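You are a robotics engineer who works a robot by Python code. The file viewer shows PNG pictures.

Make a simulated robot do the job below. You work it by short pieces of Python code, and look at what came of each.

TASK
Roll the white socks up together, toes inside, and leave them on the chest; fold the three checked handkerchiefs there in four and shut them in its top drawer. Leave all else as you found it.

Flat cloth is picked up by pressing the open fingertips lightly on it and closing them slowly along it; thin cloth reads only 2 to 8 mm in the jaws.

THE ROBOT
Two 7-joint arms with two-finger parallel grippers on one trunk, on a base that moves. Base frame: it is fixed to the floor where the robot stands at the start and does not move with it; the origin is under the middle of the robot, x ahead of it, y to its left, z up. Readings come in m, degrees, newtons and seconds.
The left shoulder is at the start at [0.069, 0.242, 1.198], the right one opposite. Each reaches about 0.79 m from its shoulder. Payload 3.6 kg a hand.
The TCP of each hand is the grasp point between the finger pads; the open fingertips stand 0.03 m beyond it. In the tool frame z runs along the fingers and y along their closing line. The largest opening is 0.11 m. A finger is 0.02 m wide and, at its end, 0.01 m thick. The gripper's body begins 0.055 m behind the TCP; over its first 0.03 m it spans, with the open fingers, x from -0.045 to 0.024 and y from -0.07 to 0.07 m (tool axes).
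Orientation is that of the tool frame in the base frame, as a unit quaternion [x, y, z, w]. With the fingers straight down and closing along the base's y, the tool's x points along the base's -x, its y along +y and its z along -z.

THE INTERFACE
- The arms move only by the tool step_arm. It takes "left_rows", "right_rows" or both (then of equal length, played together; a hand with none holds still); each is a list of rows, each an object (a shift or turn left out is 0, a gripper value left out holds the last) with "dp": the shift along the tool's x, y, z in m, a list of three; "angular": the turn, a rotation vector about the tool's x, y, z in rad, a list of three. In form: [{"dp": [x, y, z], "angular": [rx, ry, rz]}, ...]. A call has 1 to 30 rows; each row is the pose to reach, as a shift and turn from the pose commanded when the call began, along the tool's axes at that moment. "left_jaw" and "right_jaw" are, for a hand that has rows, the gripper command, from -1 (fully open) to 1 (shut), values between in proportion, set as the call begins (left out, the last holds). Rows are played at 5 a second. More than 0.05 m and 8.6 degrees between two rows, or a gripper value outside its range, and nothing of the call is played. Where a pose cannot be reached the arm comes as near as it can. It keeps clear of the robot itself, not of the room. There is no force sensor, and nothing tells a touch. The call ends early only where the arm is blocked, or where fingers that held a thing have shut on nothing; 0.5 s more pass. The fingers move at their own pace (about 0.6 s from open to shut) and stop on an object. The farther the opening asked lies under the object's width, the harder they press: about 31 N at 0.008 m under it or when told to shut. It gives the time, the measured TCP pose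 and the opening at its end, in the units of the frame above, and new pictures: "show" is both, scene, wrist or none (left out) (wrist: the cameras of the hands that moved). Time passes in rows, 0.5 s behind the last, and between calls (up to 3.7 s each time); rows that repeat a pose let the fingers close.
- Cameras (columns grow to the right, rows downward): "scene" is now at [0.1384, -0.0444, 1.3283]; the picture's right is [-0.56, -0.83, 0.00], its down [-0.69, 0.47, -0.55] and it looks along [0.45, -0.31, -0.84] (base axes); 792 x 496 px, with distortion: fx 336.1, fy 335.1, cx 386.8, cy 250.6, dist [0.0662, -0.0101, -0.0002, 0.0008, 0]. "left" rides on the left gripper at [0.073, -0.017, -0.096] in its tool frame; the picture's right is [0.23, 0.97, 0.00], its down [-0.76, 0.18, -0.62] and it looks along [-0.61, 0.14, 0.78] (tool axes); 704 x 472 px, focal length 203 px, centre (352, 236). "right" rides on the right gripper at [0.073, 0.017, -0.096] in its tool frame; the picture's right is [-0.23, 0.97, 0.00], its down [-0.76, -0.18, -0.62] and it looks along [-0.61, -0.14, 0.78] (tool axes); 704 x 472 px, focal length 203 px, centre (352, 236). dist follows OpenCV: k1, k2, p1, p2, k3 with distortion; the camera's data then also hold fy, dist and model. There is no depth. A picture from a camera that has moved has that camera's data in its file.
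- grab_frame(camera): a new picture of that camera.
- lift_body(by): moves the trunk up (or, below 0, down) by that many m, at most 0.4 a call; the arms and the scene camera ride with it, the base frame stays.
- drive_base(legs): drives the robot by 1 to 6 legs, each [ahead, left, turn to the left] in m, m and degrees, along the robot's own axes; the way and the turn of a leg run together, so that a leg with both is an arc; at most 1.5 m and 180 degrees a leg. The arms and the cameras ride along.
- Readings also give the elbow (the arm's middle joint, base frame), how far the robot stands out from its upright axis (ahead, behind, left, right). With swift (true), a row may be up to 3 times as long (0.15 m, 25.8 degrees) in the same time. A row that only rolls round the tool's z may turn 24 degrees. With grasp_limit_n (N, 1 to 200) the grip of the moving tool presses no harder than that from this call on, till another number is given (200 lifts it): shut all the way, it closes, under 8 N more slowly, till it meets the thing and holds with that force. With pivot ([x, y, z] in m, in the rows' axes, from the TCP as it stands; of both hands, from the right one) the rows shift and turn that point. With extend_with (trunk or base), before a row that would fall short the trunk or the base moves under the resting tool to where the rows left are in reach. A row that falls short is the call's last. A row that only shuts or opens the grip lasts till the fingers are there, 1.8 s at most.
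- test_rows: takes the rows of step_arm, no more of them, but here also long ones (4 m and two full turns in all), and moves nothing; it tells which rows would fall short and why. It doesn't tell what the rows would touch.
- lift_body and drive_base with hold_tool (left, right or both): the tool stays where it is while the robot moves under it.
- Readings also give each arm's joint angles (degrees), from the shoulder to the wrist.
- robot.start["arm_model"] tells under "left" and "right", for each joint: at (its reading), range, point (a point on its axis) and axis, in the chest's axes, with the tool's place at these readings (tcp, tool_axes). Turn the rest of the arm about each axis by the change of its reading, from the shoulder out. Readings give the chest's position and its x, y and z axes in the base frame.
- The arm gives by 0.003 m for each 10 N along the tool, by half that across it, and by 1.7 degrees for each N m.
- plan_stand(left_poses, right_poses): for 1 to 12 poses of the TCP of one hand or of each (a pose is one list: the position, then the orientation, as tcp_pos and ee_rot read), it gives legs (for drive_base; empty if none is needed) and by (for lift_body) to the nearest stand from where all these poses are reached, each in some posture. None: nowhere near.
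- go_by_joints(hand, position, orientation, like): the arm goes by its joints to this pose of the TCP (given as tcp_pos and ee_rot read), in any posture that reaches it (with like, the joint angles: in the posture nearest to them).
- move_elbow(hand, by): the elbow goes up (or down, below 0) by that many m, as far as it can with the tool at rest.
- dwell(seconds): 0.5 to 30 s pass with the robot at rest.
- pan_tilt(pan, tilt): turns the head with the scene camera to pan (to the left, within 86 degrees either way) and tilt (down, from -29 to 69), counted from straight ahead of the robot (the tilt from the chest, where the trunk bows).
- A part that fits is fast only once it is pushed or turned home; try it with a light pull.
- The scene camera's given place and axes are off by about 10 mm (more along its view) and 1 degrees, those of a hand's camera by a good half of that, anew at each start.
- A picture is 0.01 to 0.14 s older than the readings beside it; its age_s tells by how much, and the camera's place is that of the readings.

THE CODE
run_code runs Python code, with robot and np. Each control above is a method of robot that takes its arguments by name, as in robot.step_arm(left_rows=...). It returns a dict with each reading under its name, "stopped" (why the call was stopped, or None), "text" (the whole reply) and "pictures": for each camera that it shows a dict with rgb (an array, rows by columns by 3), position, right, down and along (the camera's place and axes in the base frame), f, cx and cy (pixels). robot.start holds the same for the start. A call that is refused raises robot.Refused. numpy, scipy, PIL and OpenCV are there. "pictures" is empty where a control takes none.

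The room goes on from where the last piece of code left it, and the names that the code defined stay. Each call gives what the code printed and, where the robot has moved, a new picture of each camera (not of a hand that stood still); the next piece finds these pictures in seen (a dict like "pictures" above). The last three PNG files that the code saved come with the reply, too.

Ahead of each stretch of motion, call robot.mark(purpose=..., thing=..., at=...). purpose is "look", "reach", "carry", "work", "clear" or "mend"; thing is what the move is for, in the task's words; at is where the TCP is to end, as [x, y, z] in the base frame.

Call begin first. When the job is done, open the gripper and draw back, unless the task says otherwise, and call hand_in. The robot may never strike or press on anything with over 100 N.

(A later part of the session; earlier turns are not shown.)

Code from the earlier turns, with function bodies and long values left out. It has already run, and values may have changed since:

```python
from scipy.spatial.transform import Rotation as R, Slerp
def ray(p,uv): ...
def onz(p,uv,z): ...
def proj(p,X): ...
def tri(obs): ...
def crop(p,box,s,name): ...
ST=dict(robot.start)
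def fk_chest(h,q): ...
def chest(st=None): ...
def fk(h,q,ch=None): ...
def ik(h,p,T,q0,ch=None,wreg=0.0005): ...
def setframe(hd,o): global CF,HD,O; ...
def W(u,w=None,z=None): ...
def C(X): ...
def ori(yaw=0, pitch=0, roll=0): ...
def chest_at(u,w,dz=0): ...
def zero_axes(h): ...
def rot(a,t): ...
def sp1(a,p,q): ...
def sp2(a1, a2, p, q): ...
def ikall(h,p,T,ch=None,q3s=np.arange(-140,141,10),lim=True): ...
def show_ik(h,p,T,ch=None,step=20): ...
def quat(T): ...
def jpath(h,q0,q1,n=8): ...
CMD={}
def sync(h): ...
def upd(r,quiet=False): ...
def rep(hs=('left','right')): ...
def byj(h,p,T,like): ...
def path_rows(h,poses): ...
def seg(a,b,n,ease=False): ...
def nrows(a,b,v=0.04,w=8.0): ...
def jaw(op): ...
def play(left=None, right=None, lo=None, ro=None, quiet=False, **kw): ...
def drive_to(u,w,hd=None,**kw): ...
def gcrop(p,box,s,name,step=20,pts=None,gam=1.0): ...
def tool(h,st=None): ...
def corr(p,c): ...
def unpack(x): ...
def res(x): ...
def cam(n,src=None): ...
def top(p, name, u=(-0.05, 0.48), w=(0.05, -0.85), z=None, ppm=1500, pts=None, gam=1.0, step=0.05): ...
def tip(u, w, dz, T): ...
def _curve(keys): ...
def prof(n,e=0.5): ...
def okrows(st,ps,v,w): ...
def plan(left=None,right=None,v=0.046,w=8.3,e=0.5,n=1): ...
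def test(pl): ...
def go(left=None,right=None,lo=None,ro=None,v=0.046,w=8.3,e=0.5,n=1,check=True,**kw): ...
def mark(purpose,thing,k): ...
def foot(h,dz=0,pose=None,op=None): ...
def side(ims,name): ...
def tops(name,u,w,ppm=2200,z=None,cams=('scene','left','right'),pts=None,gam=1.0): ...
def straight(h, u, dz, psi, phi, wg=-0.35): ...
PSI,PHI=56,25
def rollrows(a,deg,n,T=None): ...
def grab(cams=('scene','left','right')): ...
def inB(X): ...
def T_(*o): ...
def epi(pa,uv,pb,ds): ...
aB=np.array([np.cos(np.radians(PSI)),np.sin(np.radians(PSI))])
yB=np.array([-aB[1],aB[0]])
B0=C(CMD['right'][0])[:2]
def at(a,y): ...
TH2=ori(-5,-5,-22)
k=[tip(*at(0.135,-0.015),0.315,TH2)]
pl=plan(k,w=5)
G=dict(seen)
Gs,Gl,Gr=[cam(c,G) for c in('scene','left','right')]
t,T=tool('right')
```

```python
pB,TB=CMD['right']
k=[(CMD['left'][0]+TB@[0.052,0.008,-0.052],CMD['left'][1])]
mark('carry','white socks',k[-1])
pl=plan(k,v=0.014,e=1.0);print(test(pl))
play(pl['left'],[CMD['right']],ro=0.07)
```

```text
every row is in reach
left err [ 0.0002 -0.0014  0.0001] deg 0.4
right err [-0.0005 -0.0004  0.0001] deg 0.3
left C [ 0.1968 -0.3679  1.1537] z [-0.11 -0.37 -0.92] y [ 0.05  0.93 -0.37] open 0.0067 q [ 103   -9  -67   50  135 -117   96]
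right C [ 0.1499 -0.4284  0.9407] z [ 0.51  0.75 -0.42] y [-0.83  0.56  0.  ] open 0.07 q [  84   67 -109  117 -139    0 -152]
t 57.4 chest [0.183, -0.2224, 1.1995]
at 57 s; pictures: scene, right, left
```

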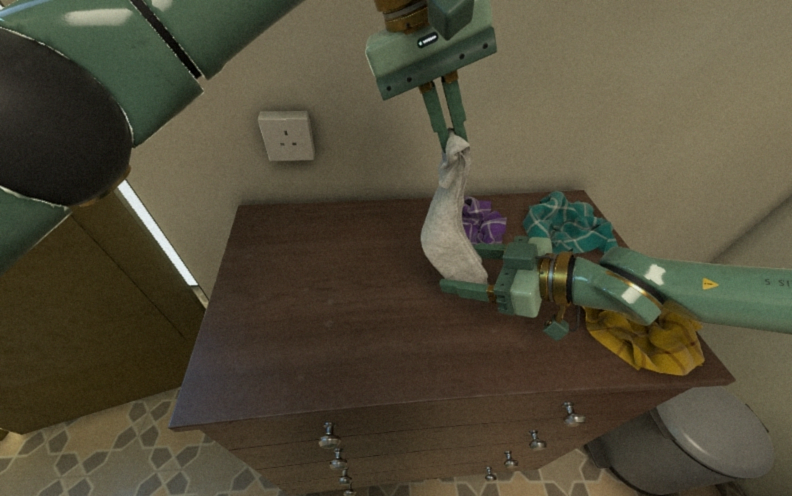

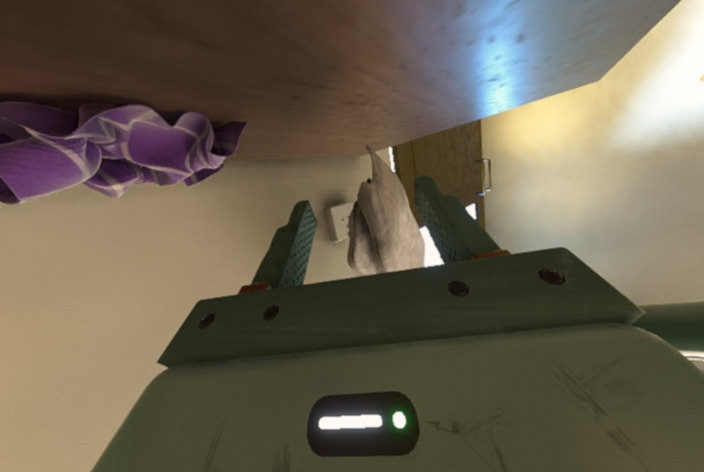

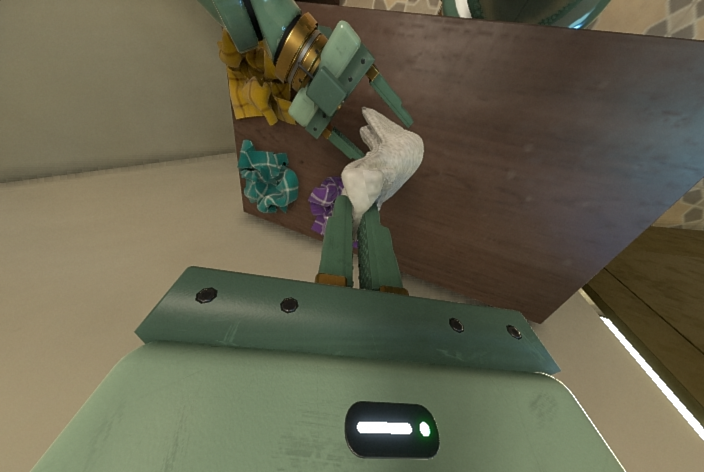

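```python
G2=dict(seen);Hs,Hl,Hr=[cam(c,G2) for c in('scene','left','right')]
t,T=tool('right')
pts=proj(Hr,[t+T@[x,-0.008,z] for x in(-0.01,0.01) for z in(-0.03,-0.015,0,0.015,0.03)]);print(pts)
gcrop(G2['right'],(280,130,470,290),7,'c.png',gam=0.8,pts=pts)
gcrop(G2['scene'],(400,120,540,320),6,'a.png')
```

```text
[[355.1245 283.5012]
 [354.8316 261.2271]
 [354.5947 243.2181]
 [354.3992 228.3562]
 [354.2352 215.8828]
 [345.0541 254.5847]
 [345.9234 232.9869]
 [346.6078 215.9835]
 [347.1606 202.2496]
 [347.6164 190.9247]]
at 57 s; pictures: c.png, a.png
```

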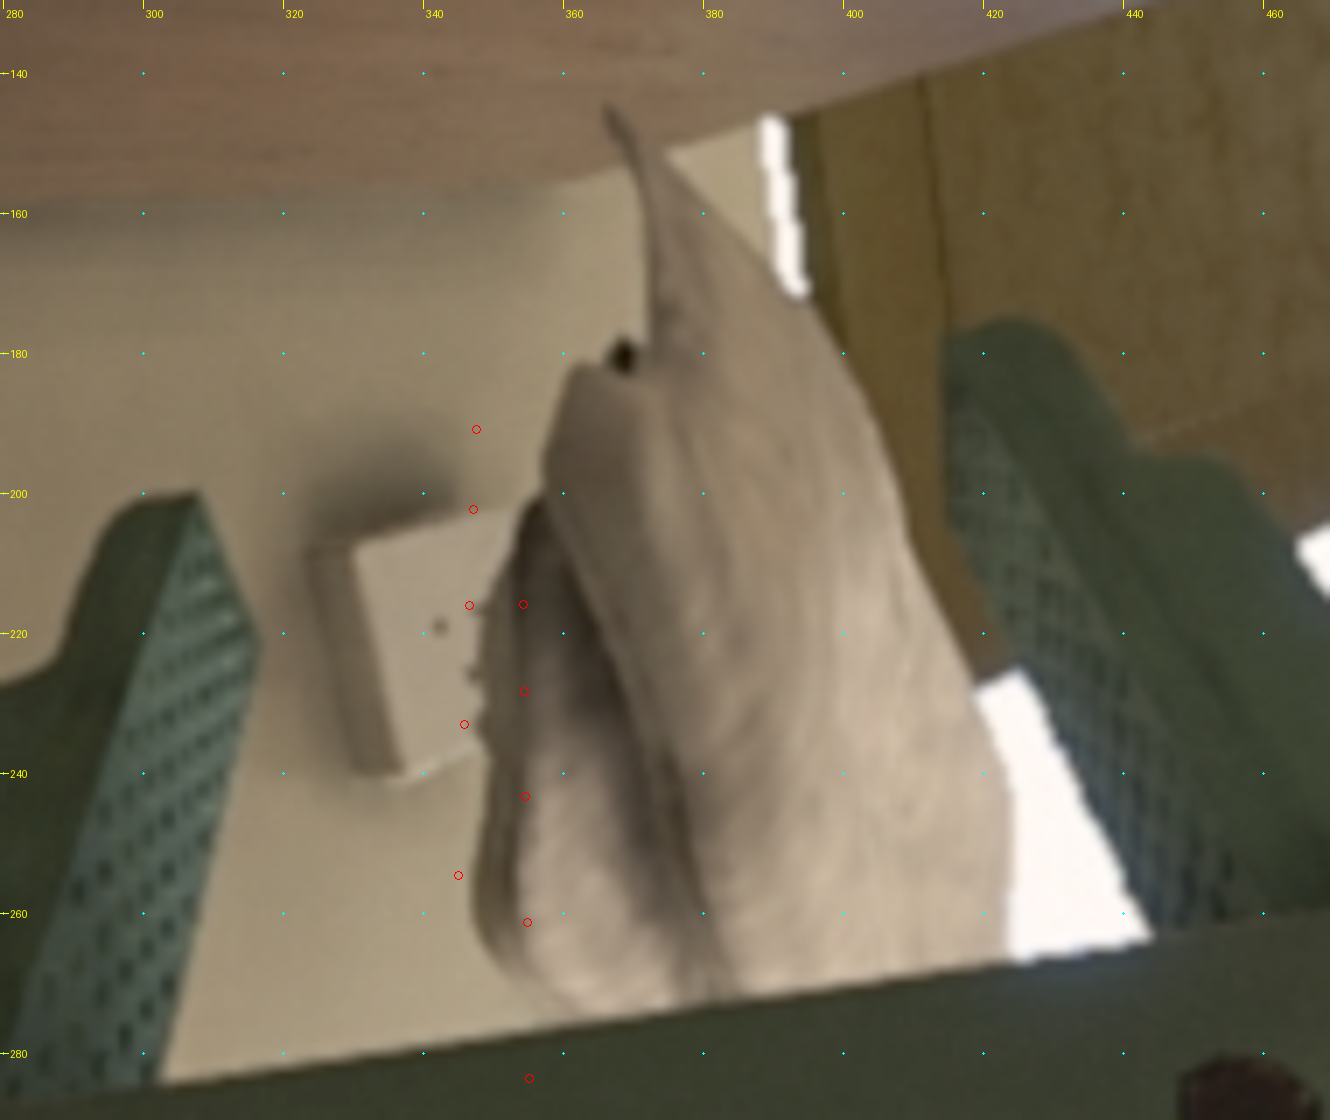

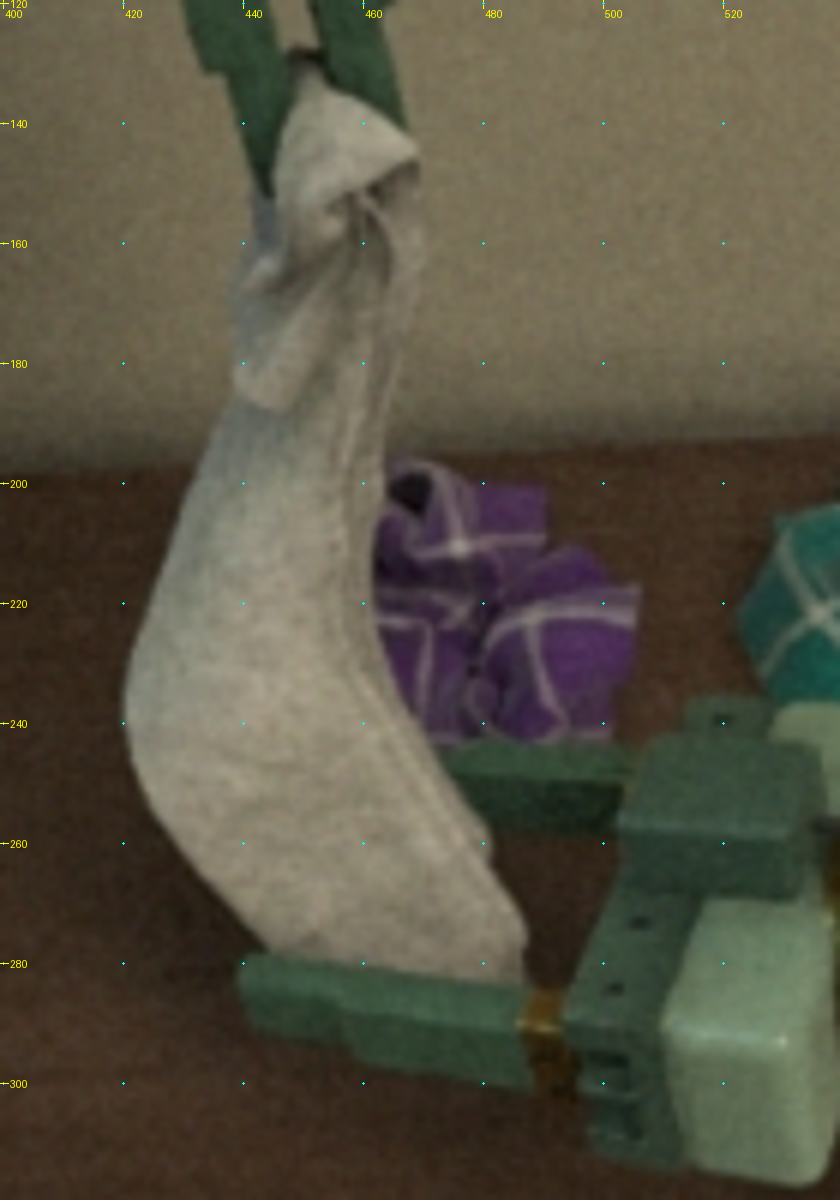

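```python
d=TB@[0.052,0.008,-0.052]
Gr2=dict(Gr);Gr2['position']=Gr['position']+d
for a,b in(((364,191),(366.5,145)),((365.5,208),(368.5,180)),((354,259),(349,263)),((358,224),(356,201)),((352.5,240),(348,232)),((352.5,240),(348,216))):
    T_((Gr2,a),(Hr,b))
T_((Hs,(481,261)),(Hr,(352,266)))
T_((Hs,(487,274)),(Hr,(383,240)))
```

```text
C [ 0.144 -0.421  0.898] B [0.038 0.009 0.021] [array([0.4, 0. ]), array([-0.6, -0. ])]
C [ 0.158 -0.405  0.915] B [0.013 0.006 0.032] [array([0.4, 0. ]), array([-0.6, -0.1])]
C [ 0.132 -0.465  0.944] B [ 0.014 -0.006 -0.038] [array([0.7, 0.9]), array([-1.3, -1.7])]
C [ 0.15  -0.431  0.925] B [ 0.015 -0.002  0.005] [array([ 0.2, -0. ]), array([-0.4,  0. ])]
C [ 0.191 -0.399  0.951] B [-0.029 -0.017  0.038] [array([-0.1,  0. ]), array([ 0.1, -0.1])]
C [ 0.121 -0.474  0.925] B [ 0.037 -0.001 -0.043] [array([ 1.7, -0.3]), array([-3.7,  0.7])]
C [ 0.151 -0.442  0.956] B [-0.01  -0.008 -0.017] [array([ 1., -1.]), array([ 2.2, -3. ])]
C [ 0.13  -0.445  0.945] B [ 0.007  0.007 -0.024] [array([-1.1,  1.6]), array([-3.8,  4.9])]
at 57 s; pictures: none, as the robot has not moved
```

```python
k=(CMD['left'][0]+TB@[0.011,0.0,0.0],CMD['left'][1])
mark('reach','white socks',CMD['right'])
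play(seg(CMD['left'],k,2),None,quiet=True)
play(None,[CMD['right']]*3,ro=0,grasp_limit_n=25)
```

```text
right err [-0.0006 -0.0005  0.0012] deg 0.2
right C [ 0.1498 -0.4285  0.9418] z [ 0.5   0.75 -0.42] y [-0.83  0.56  0.  ] open 0.0041 q [  85   67 -110  117 -139    0 -151]
t 60.5 chest [0.1831, -0.2222, 1.1995]
at 61 s; pictures: scene, right, left
```

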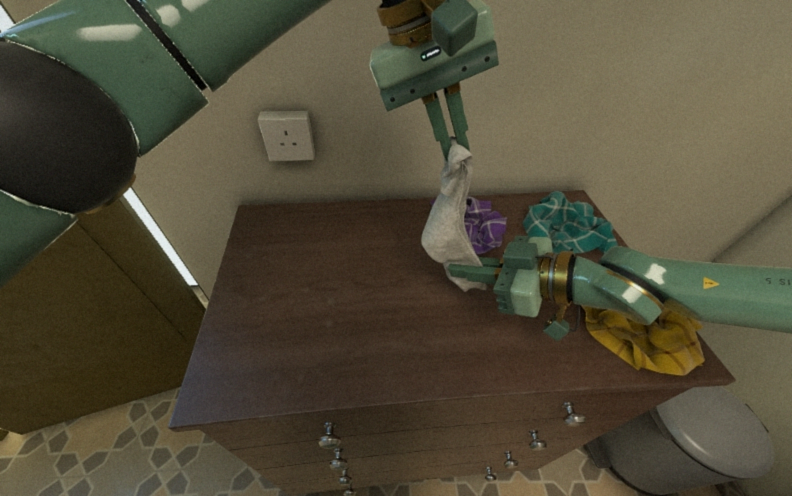

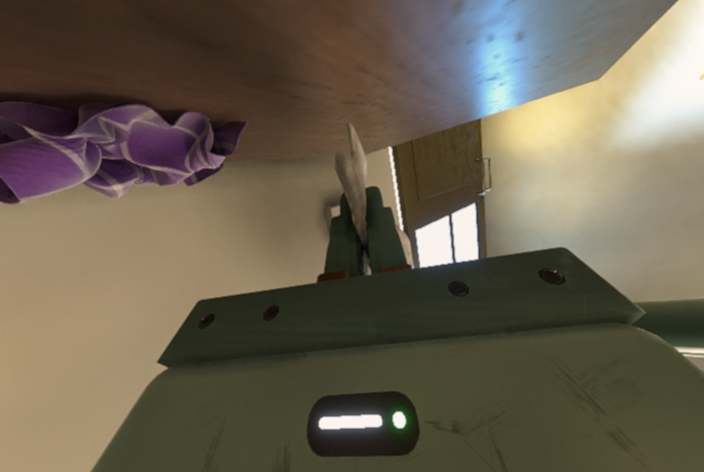

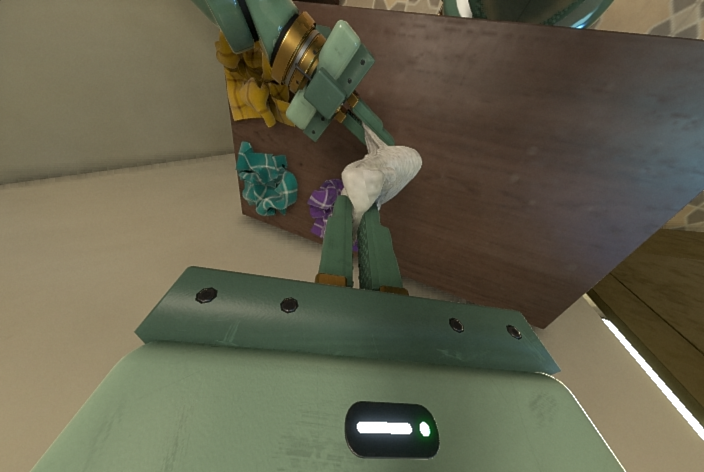

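```python
pB,TB=CMD['right']; TB0=TB.copy(); pB0=pB.copy()
Lp0=(CMD['left'][0]+0.03*CMD['left'][1][:,2]-pB0)@TB0; print(Lp0); TL0=CMD['left'][1].copy()
def Dof(th,h=0.0135,r0=0.003,t=0.006,Lfree=None):
    # distance from the axis to the pinch after a relative wrap of th degrees (far-pinch string model)
    Lf=np.hypot(Lp0[0],Lp0[1])-0.01 if Lfree is None else Lfree
    vs=[(-0.01,0.0)]+[[(-0.01,h),(0.01,h),(0.01,-h),(-0.01,-h)][i%4] for i in range(12)]
    i=int(th//90); s=sum(np.linalg.norm(np.subtract(vs[j+1],vs[j])) for j in range(i))
    a=np.radians(th); s+=r0*a+t*max(0,a-np.radians(330))
    e=np.array([-np.cos(a),np.sin(a)])
    return Lf-s+e@np.array(vs[i])
print([(t_,round(Dof(t_),3)) for t_ in range(0,560,45)])
def leftpose(th,al,zc,blend,dD=0,lean=None,yawoff=-6):
    D=Dof(th+al)+dD; a=np.radians(al); P=pB0+TB0@np.array([-D*np.cos(a),D*np.sin(a),zc])
    Tt=ori(PSI+yawoff,-20,-(max(al,22) if lean is None else lean))
    T=TL0@R.from_rotvec(R.from_matrix(TL0.T@Tt).as_rotvec()*blend).as_matrix()
    return (P-0.03*T[:,2],T)
def rightpose(th): return (pB0,TB0@R.from_euler('z',th,degrees=True).as_matrix())
n=12;Ls=[];Rs=[]
for i in range(1,n+1):
    s=i/n; th=170*s
    Ls.append(leftpose(th,-2+17*s,Lp0[2]+0.004*s,s)); Rs.append(rightpose(th))
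print(test({'left':Ls,'right':Rs}), okrows(CMD['left'],Ls,0.05,8.6))
for th,al,zc in((170,15,-0.018),(340,35,0.0),(440,45,0.02)): print(th);show_ik('left',*leftpose(th,al,zc,1),step=40)
```

```text
[-0.1848 -0.007  -0.0186]
[(0, np.float64(0.185)), (45, np.float64(0.18)), (90, np.float64(0.17)), (135, np.float64(0.157)), (180, np.float64(0.142)), (225, np.float64(0.127)), (270, np.float64(0.114)), (315, np.float64(0.1)), (360, np.float64(0.082)), (405, np.float64(0.063)), (450, np.float64(0.045)), (495, np.float64(0.027)), (540, np.float64(0.007))]
every row is in reach True
170
   [ 147.  -10. -140.   90.   -5.   35. -105.] elbow [-0.04 -0.08  1.41]
   [ 116.    9. -100.   90.  126.  -63.  149.] elbow [0.04 0.01 1.29]
   [ 116.    9. -100.   90.  -88.   63.  -64.] elbow [0.04 0.01 1.29]
   [  83.    3.  -60.   90.  109. -108.  168.] elbow [ 0.05 -0.02  1.13]
   [  83.    3.  -60.   90. -140.  108.  -81.] elbow [ 0.05 -0.02  1.13]
340
   [ 140.  -10. -140.  106.   -2.   -4.  -91.] elbow [-0.01 -0.08  1.38]
   [ 102.   13. -100.  106. -126.   54.  -34.] elbow [0.05 0.03 1.22]
   [ 64.   6. -60. 106.  79. -98. 166.] elbow [ 0.01 -0.    1.03]
   [  64.    6.  -60.  106. -160.   98.  -74.] elbow [ 0.01 -0.    1.03]
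440
   [ 127.   -9. -140.  105.    8.  -25.  -99.] elbow [ 0.02 -0.08  1.33]
   [  90.   13. -100.  105. -151.   52.  -23.] elbow [0.05 0.03 1.15]
   [ 52.   6. -60. 105.  58. -84. 157.] elbow [-0.03 -0.    0.98]
at 61 s; pictures: scene
```

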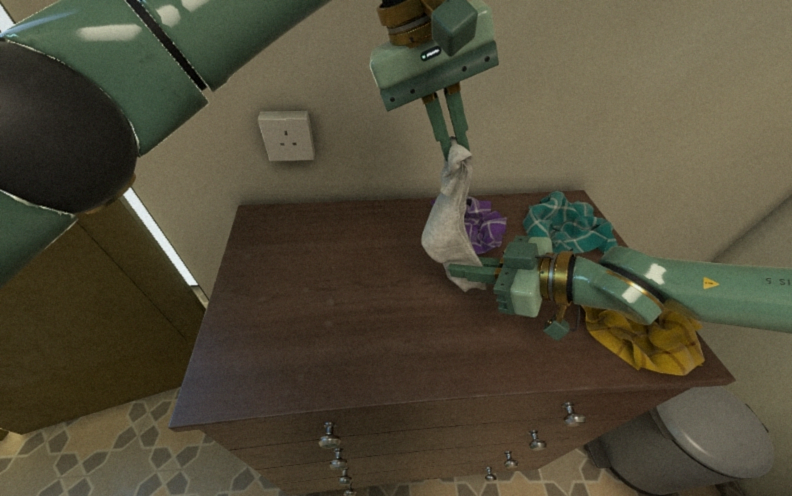

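```python
n=12;Ls=[];Rs=[]
for i in range(1,n+1):
    s=i/n; th=170*s
    Ls.append(leftpose(th,-2+17*s,Lp0[2]+0.004*s,s,yawoff=-16)); Rs.append(rightpose(th))
t_=test({'left':Ls,'right':Rs});print(t_, okrows(CMD['left'],Ls,0.05,8.6))
if t_.startswith('every'):
    mark('work','white socks',Rs[-1])
    r=play(Ls,Rs); print(r['text'][:900])
```

```text
every row is in reach True
left err [-0.0002 -0.0003  0.0002] deg 0.3
right err [-0.0007 -0.0003  0.0008] deg 0.5
left C [ 0.1449 -0.3569  1.0962] z [ 0.   -0.49 -0.87] y [-0.7   0.62 -0.35] open 0.0066 q [ 95   7 -75  86 119 -91 149]
right C [ 0.1498 -0.4283  0.9414] z [ 0.51  0.75 -0.42] y [ 0.86 -0.49  0.16] open 0.0041 q [ 67  68 -89 117 -96   8 -32]
t 63.5 chest [0.1828, -0.222, 1.2004]
clock: 63.5
left_tcp_pos: [0.5621, -0.4313, 1.0962]
left_ee_rot: [-0.245, 0.936, -0.22, -0.124]
left_opening: 0.0066
left_joint angles: [95.1, 7.4, -74.7, 86.0, 119.2, -90.7, 148.7]
left_elbow: [0.569, -0.0608, 1.191]
right_tcp_pos: [0.5485, -0.5015, 0.9414]
right_ee_rot: [0.76, 0.363, 0.519, -0.143]
right_opening: 0.0041
right_joint angles: [66.8, 67.7, -88.6, 117.1, -96.5, 7.9, -32.2]
right_elbow: [0.19, -0.761, 1.1239]
left joints allow a turn about the tool's z of: [350.0, -60.0]
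right joints allow a turn about the tool's z of: [210.0, -210.0]
trunk travel left (down, up): [-0.313, 0.45]
robot x, y, heading: [0.1375, -0.2106, -14.7]
stands out: [0.52, 0.3, 0.32, 0.59]
chest position: [0.1828, -0.222, 1.2004]
chest axes: [[0.958, -0.2525, -0.136], [0.2549, 0.967, 0.0001], [0.1315, -0.0347, 0.9907]]
head pan, tilt: [-5.1, 47.9]
at 64 s; pictures: scene, right, left
```

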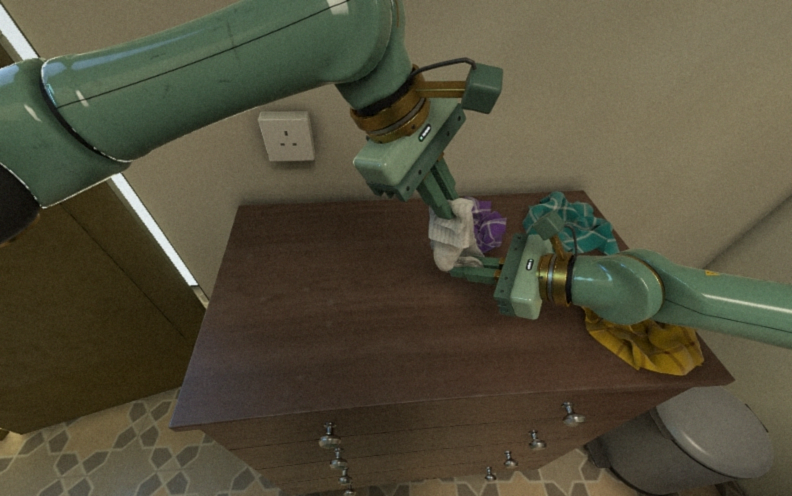

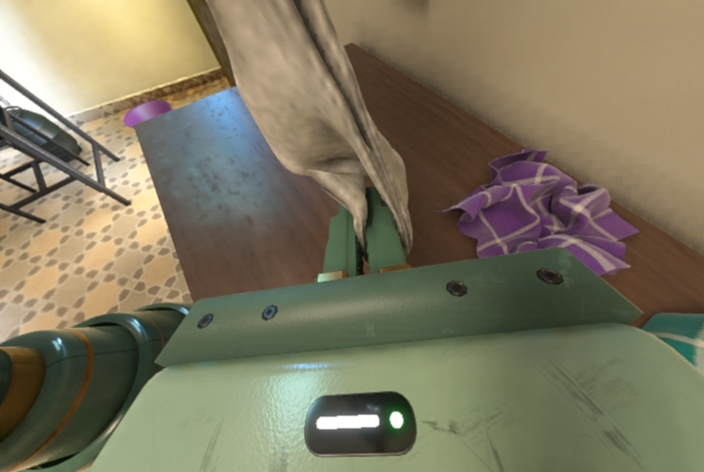

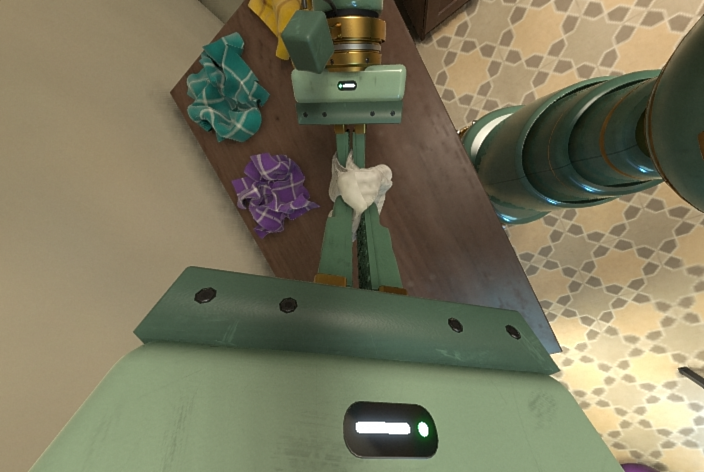

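```python
gcrop(seen['right'],(190,0,450,290),4,'a.png');gcrop(seen['scene'],(400,160,540,320),6,'b.png');gcrop(seen['left'],(300,110,430,250),7,'c.png')
```

```text
at 64 s; pictures: a.png, b.png, c.png
```

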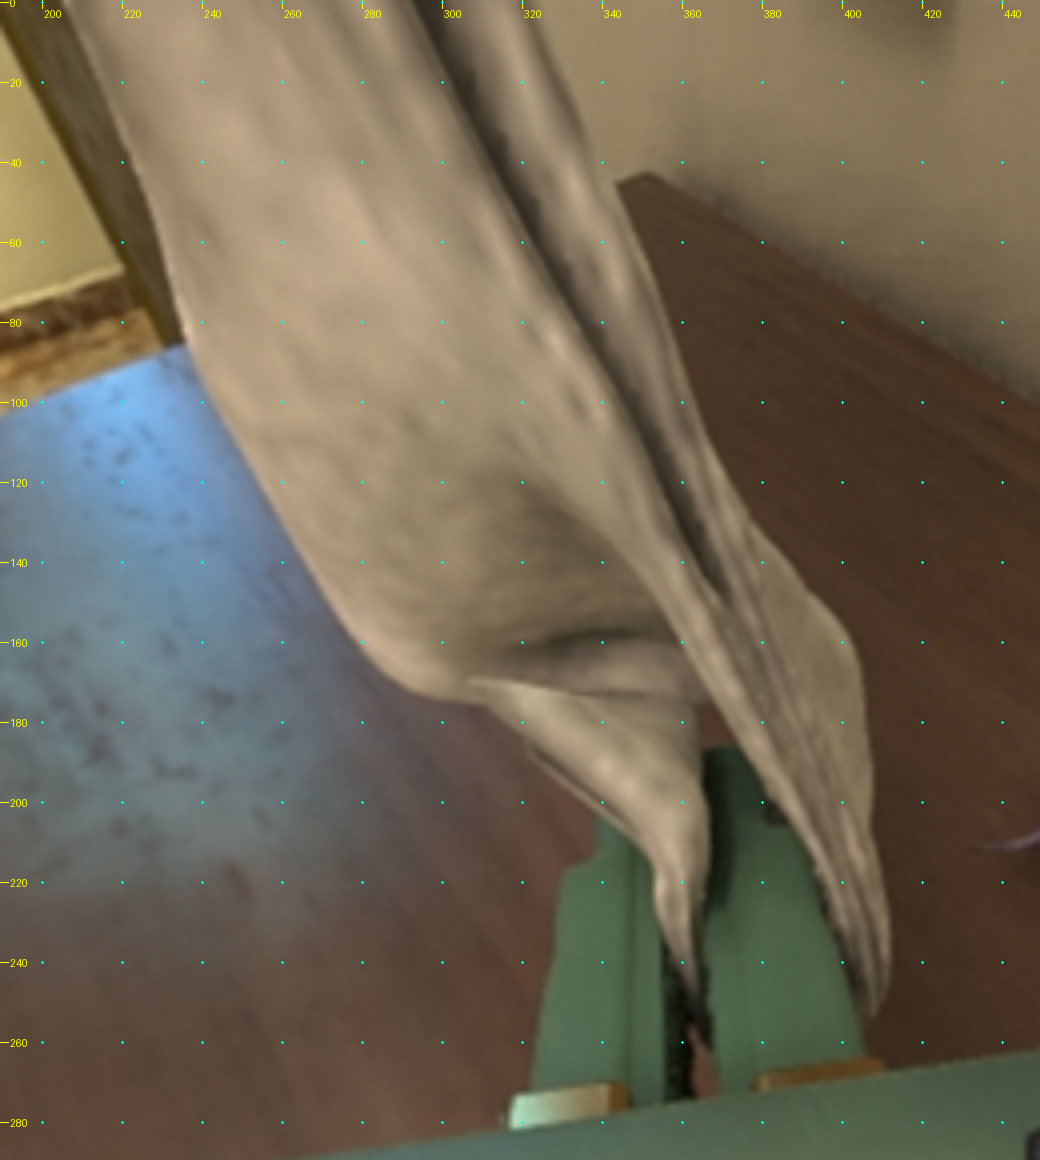

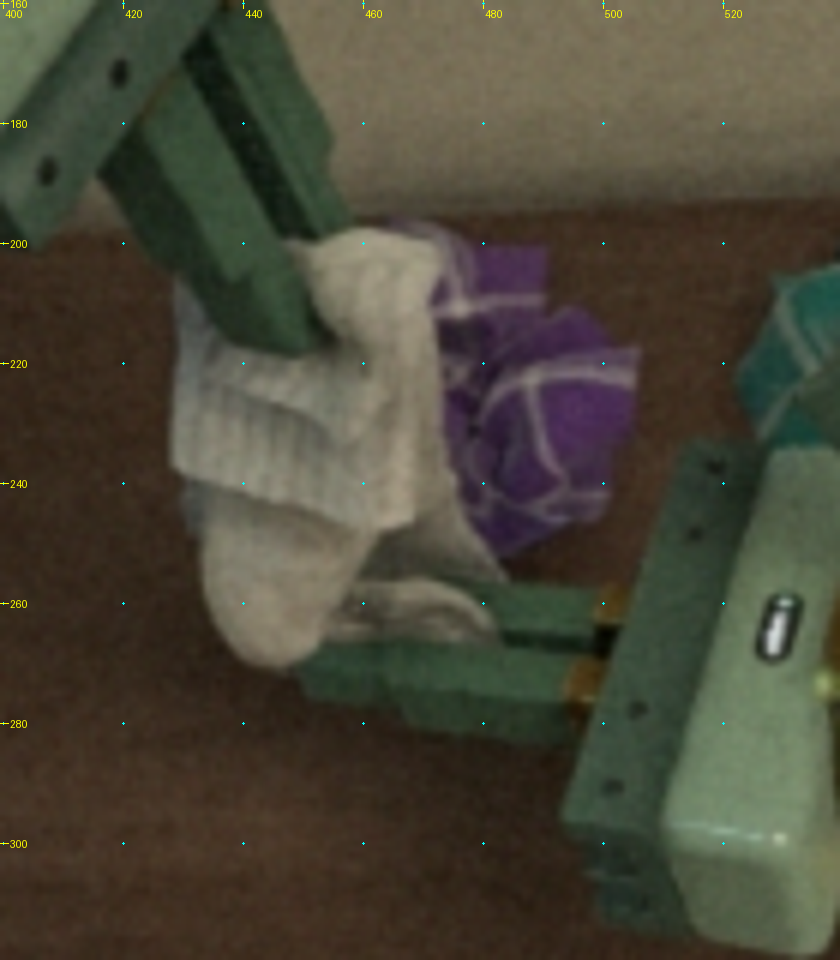

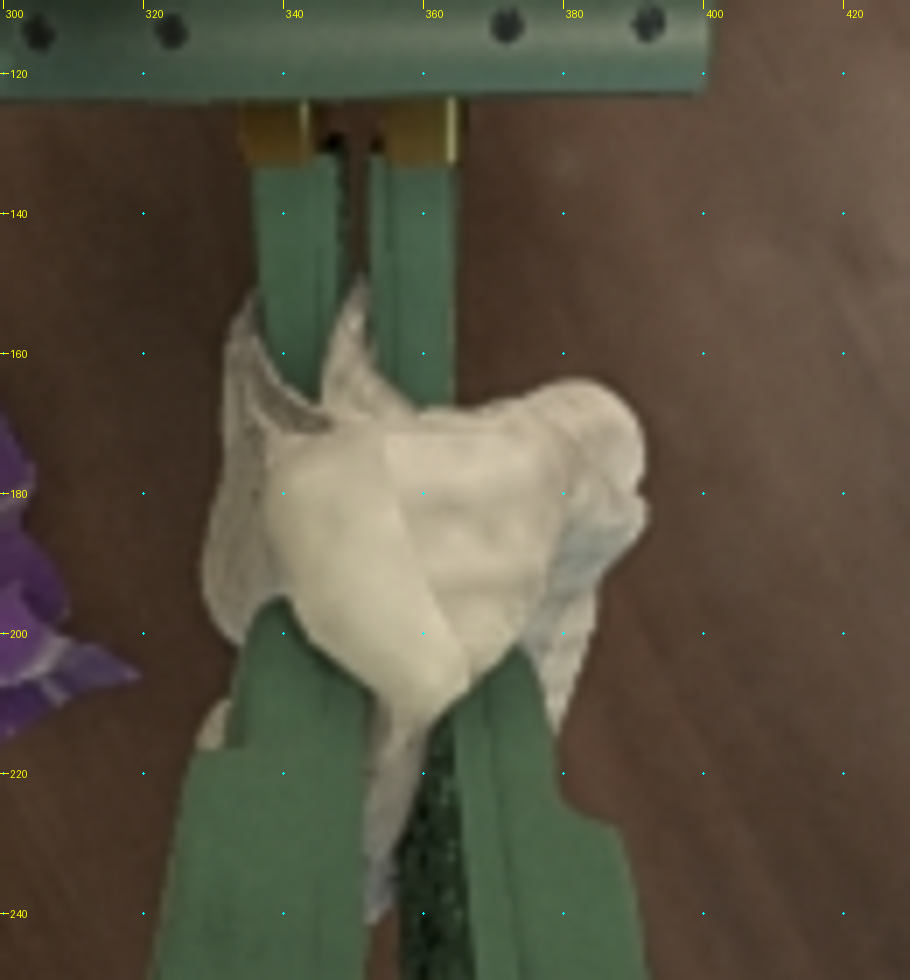

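```python
n=11;Ls=[];Rs=[]
for i in range(1,n+1):
    s=i/n; th=170+150*s
    Ls.append(leftpose(th,15+15*s,Lp0[2]+0.004+0.006*s,1,yawoff=-16)); Rs.append(rightpose(th))
t_=test({'left':Ls,'right':Rs});print(t_, okrows(CMD['left'],Ls,0.05,8.6))
if t_.startswith('every'):
    r=play(Ls,Rs); print([l for l in r['text'].split('\n') if 'allow' in l])
```

```text
every row is in reach True
left err [ 0.0012 -0.0003 -0.0003] deg 0.2
right err [-0.0008 -0.0005  0.0008] deg 0.3
left C [ 0.1262 -0.3674  1.0364] z [ 0.09 -0.57 -0.81] y [-0.69  0.55 -0.47] open 0.0066 q [ 86  11 -77  97  99 -78 152]
right C [ 0.1496 -0.4285  0.9414] z [ 0.51  0.75 -0.42] y [-0.79  0.2  -0.58] open 0.0041 q [ 52  67 -70 117 -98  16 112]
t 70.0 chest [0.183, -0.2222, 1.2001]
["left joints allow a turn about the tool's z of: [320.0, -20.0]", "right joints allow a turn about the tool's z of: [60.0, -360.0]"]
at 70 s; pictures: scene, right, left
```

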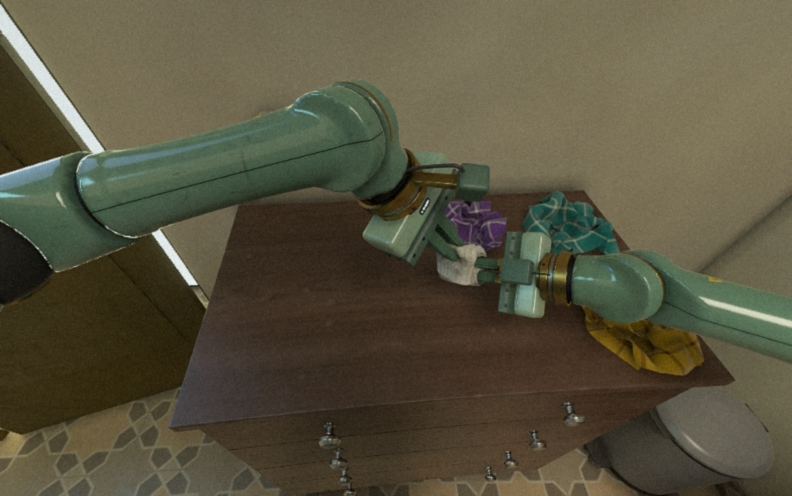

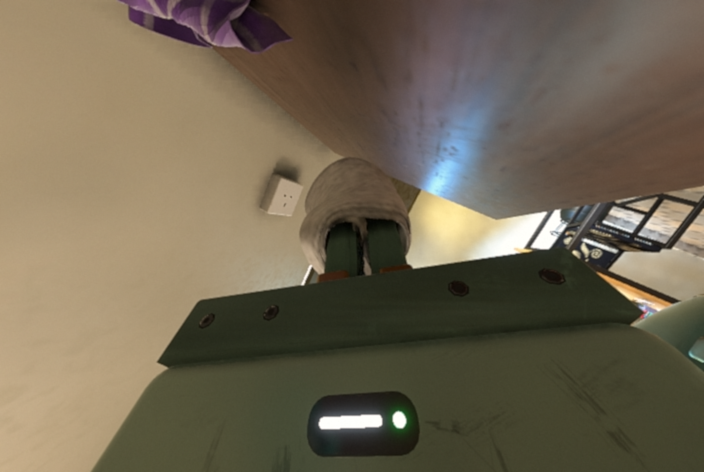

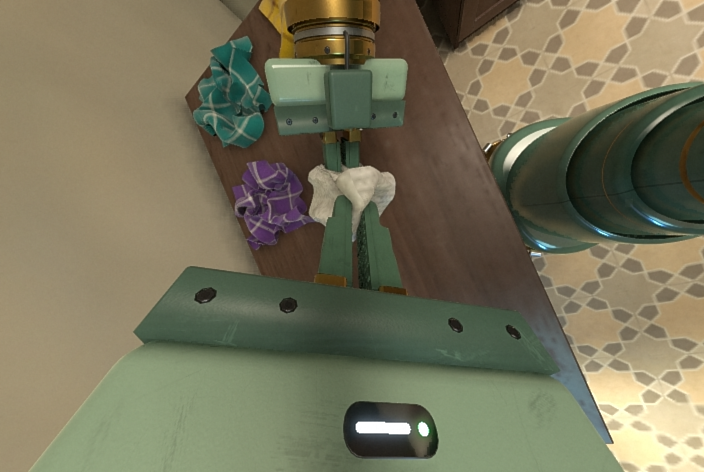

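```python
gcrop(seen['right'],(270,130,450,300),6,'a.png',gam=0.7);gcrop(seen['scene'],(410,200,530,320),7,'b.png');gcrop(seen['left'],(290,110,420,250),7,'c.png')
print(ST['right_joint angles'],ST['right_elbow'])
pR,TR_=CMD['right']
for q in ikall('right',pR,TR_,None,np.arange(-125,-65,5)): print(q.round(),fk('right',q)[2][3].round(3))
```

```text
[51.8, 66.6, -70.3, 117.1, -98.0, 15.9, 112.0] [0.176, -0.755, 1.097]
[  97.   64. -125.  117.  -90.   -8.  127.] [ 0.226 -0.761  1.178]
[  97.   64. -125.  117.   86.    8.  -57.] [ 0.226 -0.761  1.178]
[  93.   65. -120.  117.  -93.   -5.  127.] [ 0.22  -0.762  1.17 ]
[  93.   65. -120.  117.   84.    5.  -55.] [ 0.22  -0.762  1.17 ]
[  89.   66. -115.  117.  -99.   -3.  131.] [ 0.215 -0.763  1.162]
[  89.   66. -115.  117.   80.    3.  -50.] [ 0.215 -0.763  1.162]
[  85.   66. -110.  117. -139.   -1.  169.] [ 0.21  -0.763  1.154]
[  85.   66. -110.  117.   42.    1.  -12.] [ 0.21  -0.763  1.154]
[  81.   67. -105.  117.  106.   -2.  -77.] [ 0.205 -0.763  1.147]
[  81.   67. -105.  117.  -74.    2.  102.] [ 0.205 -0.763  1.147]
[  77.   67. -100.  117.   97.   -4.  -68.] [ 0.201 -0.763  1.139]
[  77.   67. -100.  117.  -84.    4.  110.] [ 0.201 -0.763  1.139]
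[ 72.  67. -95. 117.  95.  -6. -65.] [ 0.197 -0.762  1.132]
[ 72.  67. -95. 117. -88.   6. 112.] [ 0.197 -0.762  1.132]
[ 68.  67. -90. 117.  94.  -8. -64.] [ 0.193 -0.761  1.125]
[ 68.  67. -90. 117. -90.   8. 112.] [ 0.193 -0.761  1.125]
[ 64.  67. -85. 117.  93. -10. -63.] [ 0.189 -0.76   1.118]
[ 64.  67. -85. 117. -92.  10. 112.] [ 0.189 -0.76   1.118]
[ 60.  67. -80. 117.  93. -12. -63.] [ 0.185 -0.758  1.111]
[ 60.  67. -80. 117. -93.  12. 111.] [ 0.185 -0.758  1.111]
[ 56.  67. -75. 117.  92. -14. -62.] [ 0.181 -0.757  1.103]
[ 56.  67. -75. 117. -95.  14. 111.] [ 0.181 -0.757  1.103]
[ 51.  66. -70. 117.  92. -16. -62.] [ 0.177 -0.755  1.096]
[ 51.  66. -70. 117. -96.  16. 110.] [ 0.177 -0.755  1.096]
at 70 s; pictures: a.png, b.png, c.png
```

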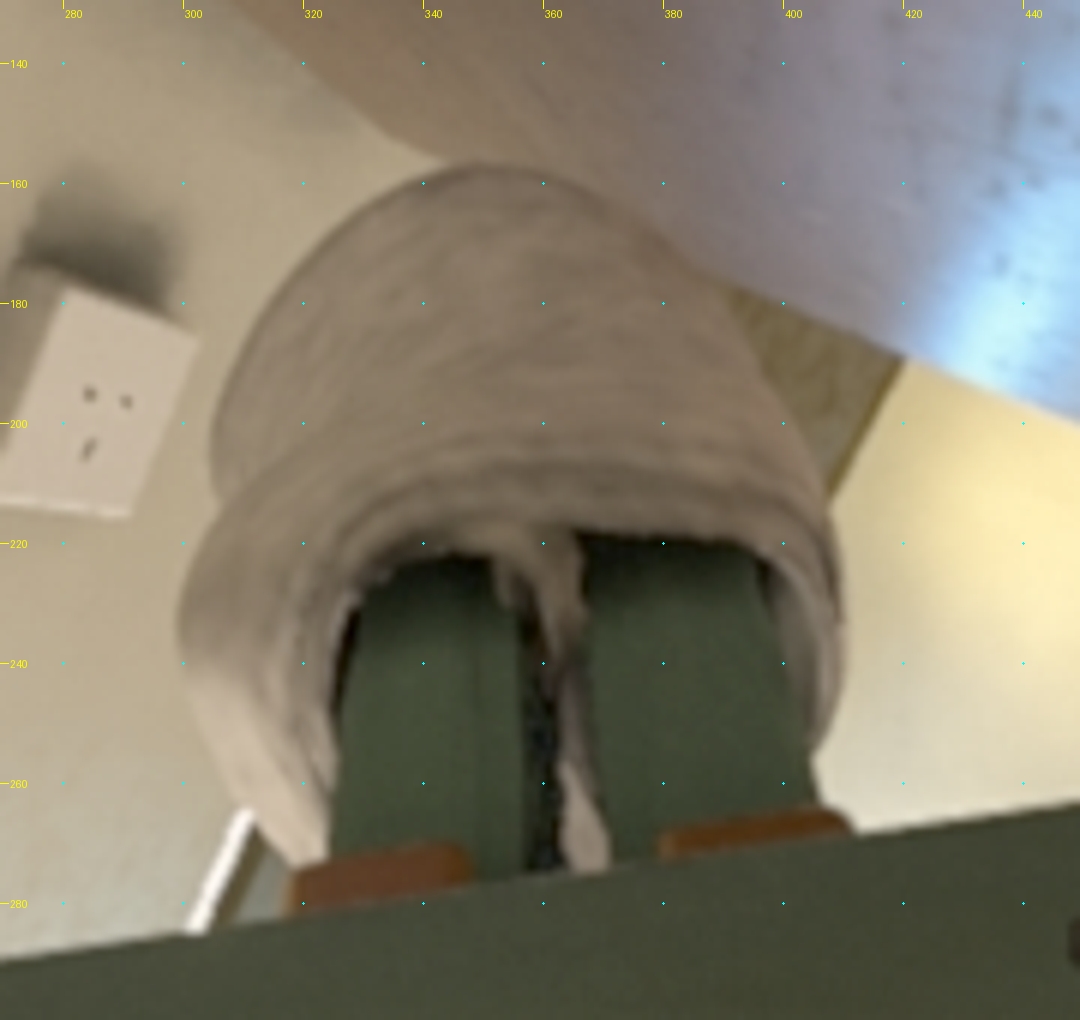

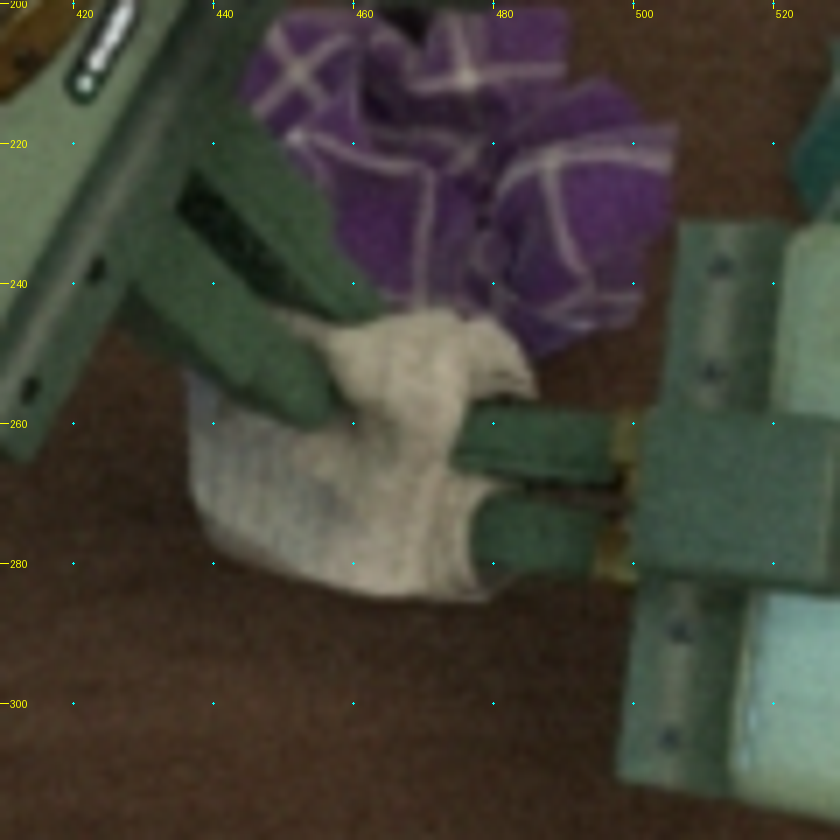

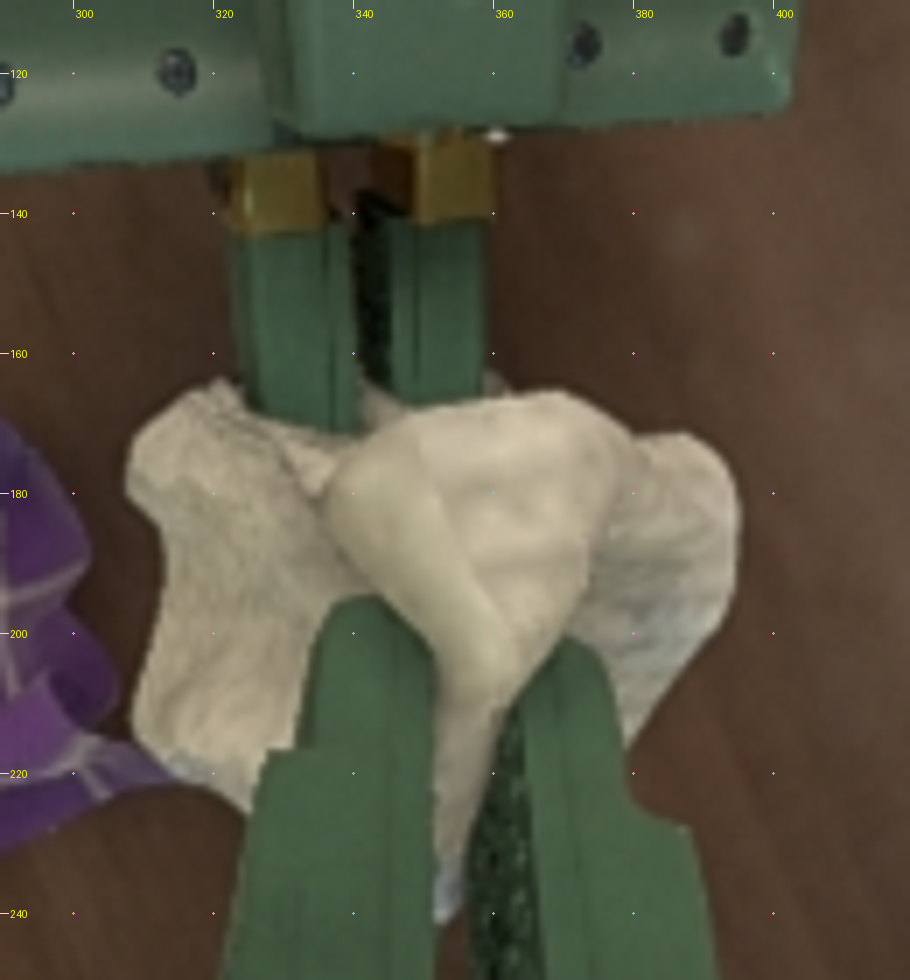

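```python
n=8;Ls=[];Rs=[]
z0=Lp0[2]+0.010
for i in range(1,n+1):
    s=i/n; th=320+30*s; al=30+50*s
    Ls.append(leftpose(th,al,z0+(0.018-z0)*min(1,1.6*s),1,dD=0.002*s,lean=30+25*s,yawoff=-16)); Rs.append(rightpose(th))
t_=test({'left':Ls,'right':Rs});print(t_, okrows(CMD['left'],Ls,0.05,8.6))
show_ik('left',*Ls[-1])
if t_.startswith('every'):
    r=play(Ls,Rs); print([l for l in r['text'].split('\n') if 'allow' in l])
```

```text
every row is in reach True
   [ 119.   -2. -140.  113.   -6.  -40.  -96.] elbow [ 0.04 -0.04  1.29]
   [ 119.   -2. -140.  113.  153.   40.   63.] elbow [ 0.04 -0.04  1.29]
   [ 101.   13. -120.  113.   18.  -37. -144.] elbow [0.05 0.04 1.2 ]
   [ 63.  20. -80. 113.  46. -56. 161.] elbow [-0.    0.07  1.03]
   [  63.   20.  -80.  113. -163.   56.  -48.] elbow [-0.    0.07  1.03]
   [ 44.  13. -60. 113.  51. -69. 143.] elbow [-0.06  0.04  0.96]
   [ 26.  -2. -40. 113.  52. -85. 124.] elbow [-0.14 -0.04  0.91]
left err [ 0.     -0.0013  0.0009] deg 0.2
right err [-0.0012  0.0002 -0.0001] deg 0.5
left C [ 0.1061 -0.3602  0.9588] z [ 0.38 -0.75 -0.54] y [-0.59  0.26 -0.77] open 0.0064 q [ 58  18 -74 113  48 -60 156]
right C [ 0.1492 -0.4278  0.9405] z [ 0.5   0.75 -0.43] y [-0.86  0.49 -0.16] open 0.0041 q [  48   66  -66  117 -100   18  142]
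t 72.1 chest [0.1829, -0.222, 1.1999]
["left joints allow a turn about the tool's z of: [360.0, -50.0]", "right joints allow a turn about the tool's z of: [30.0, -360.0]"]
at 72 s; pictures: scene, right, left
```

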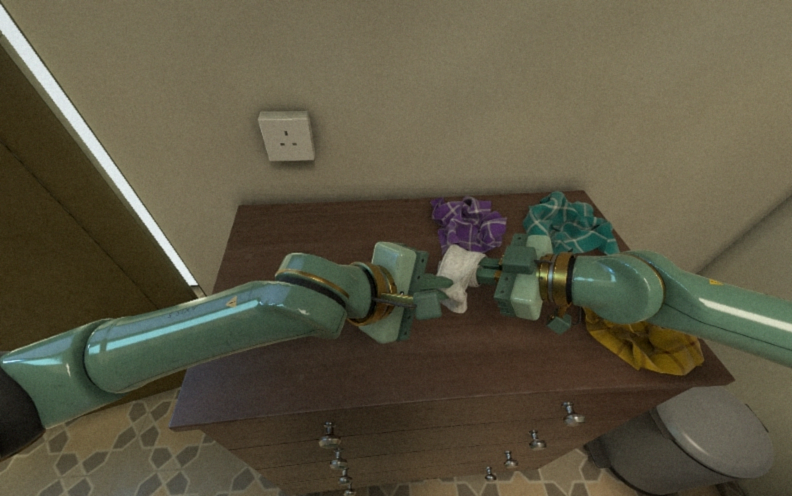

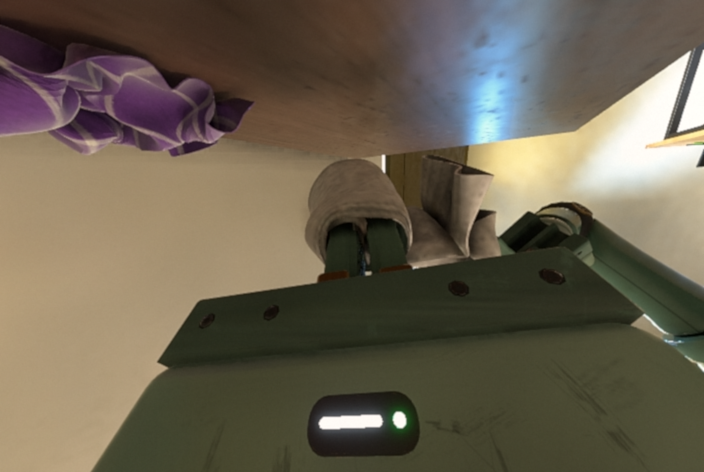

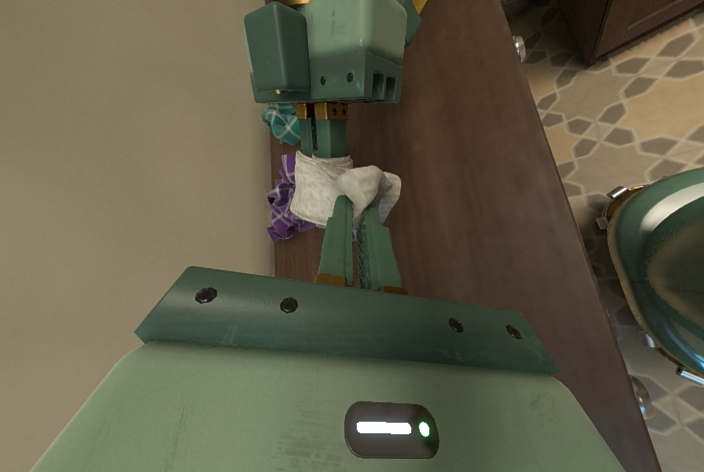

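```python
a=CMD['left']
b=(a[0]-0.035*a[1][:,2],a[1])
c=tip(0.12,-0.28,0.15,ori(30,-8,-35))
mark('clear','white socks',c)
pl=plan([b,c],v=0.03);print(test(pl))
play([a]*2+pl['left'],None,lo=0.05)
```

```text
every row is in reach
left err [ 0.0001 -0.      0.0008] deg 0.1
left C [ 0.1145 -0.2634  1.0111] z [ 0.19 -0.55 -0.81] y [-0.48  0.67 -0.57] open 0.05 q [ 78  29 -74 116  92 -80 139]
t 74.5 chest [0.1828, -0.2219, 1.1996]
at 74 s; pictures: scene, left
```

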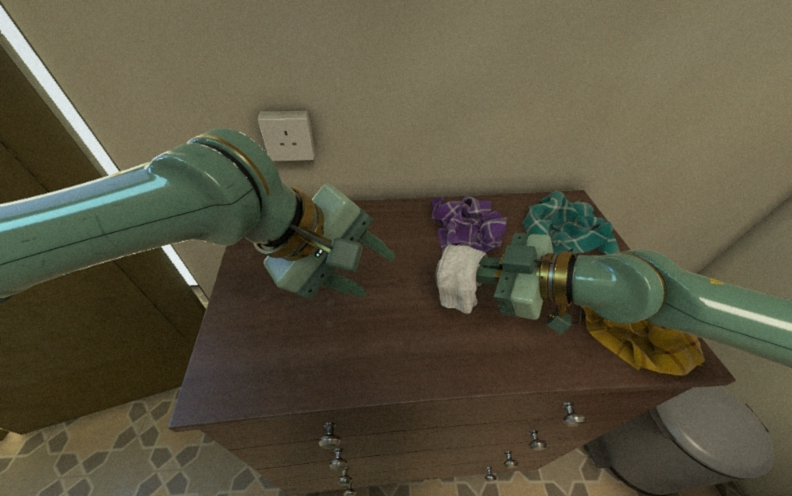

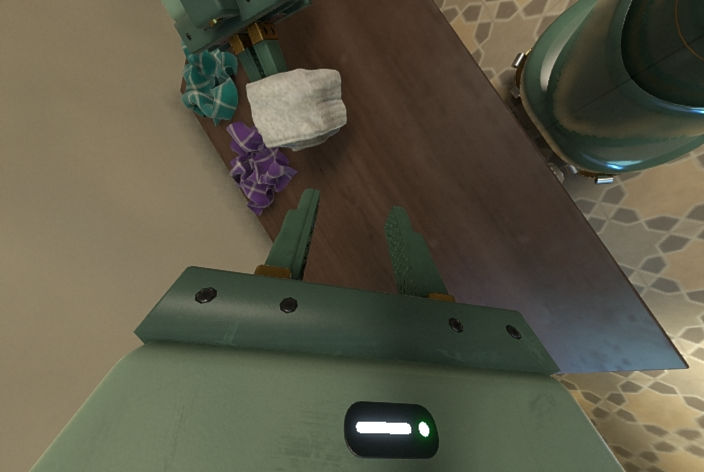

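```python
G=grab(('right',))
gcrop(G['right'],(270,60,520,300),5,'a.png',gam=0.7);gcrop(seen['scene'],(410,220,530,330),7,'b.png');gcrop(seen['left'],(220,30,370,170),7,'c.png')
```

```text
at 75 s; pictures: a.png, b.png, c.png
```

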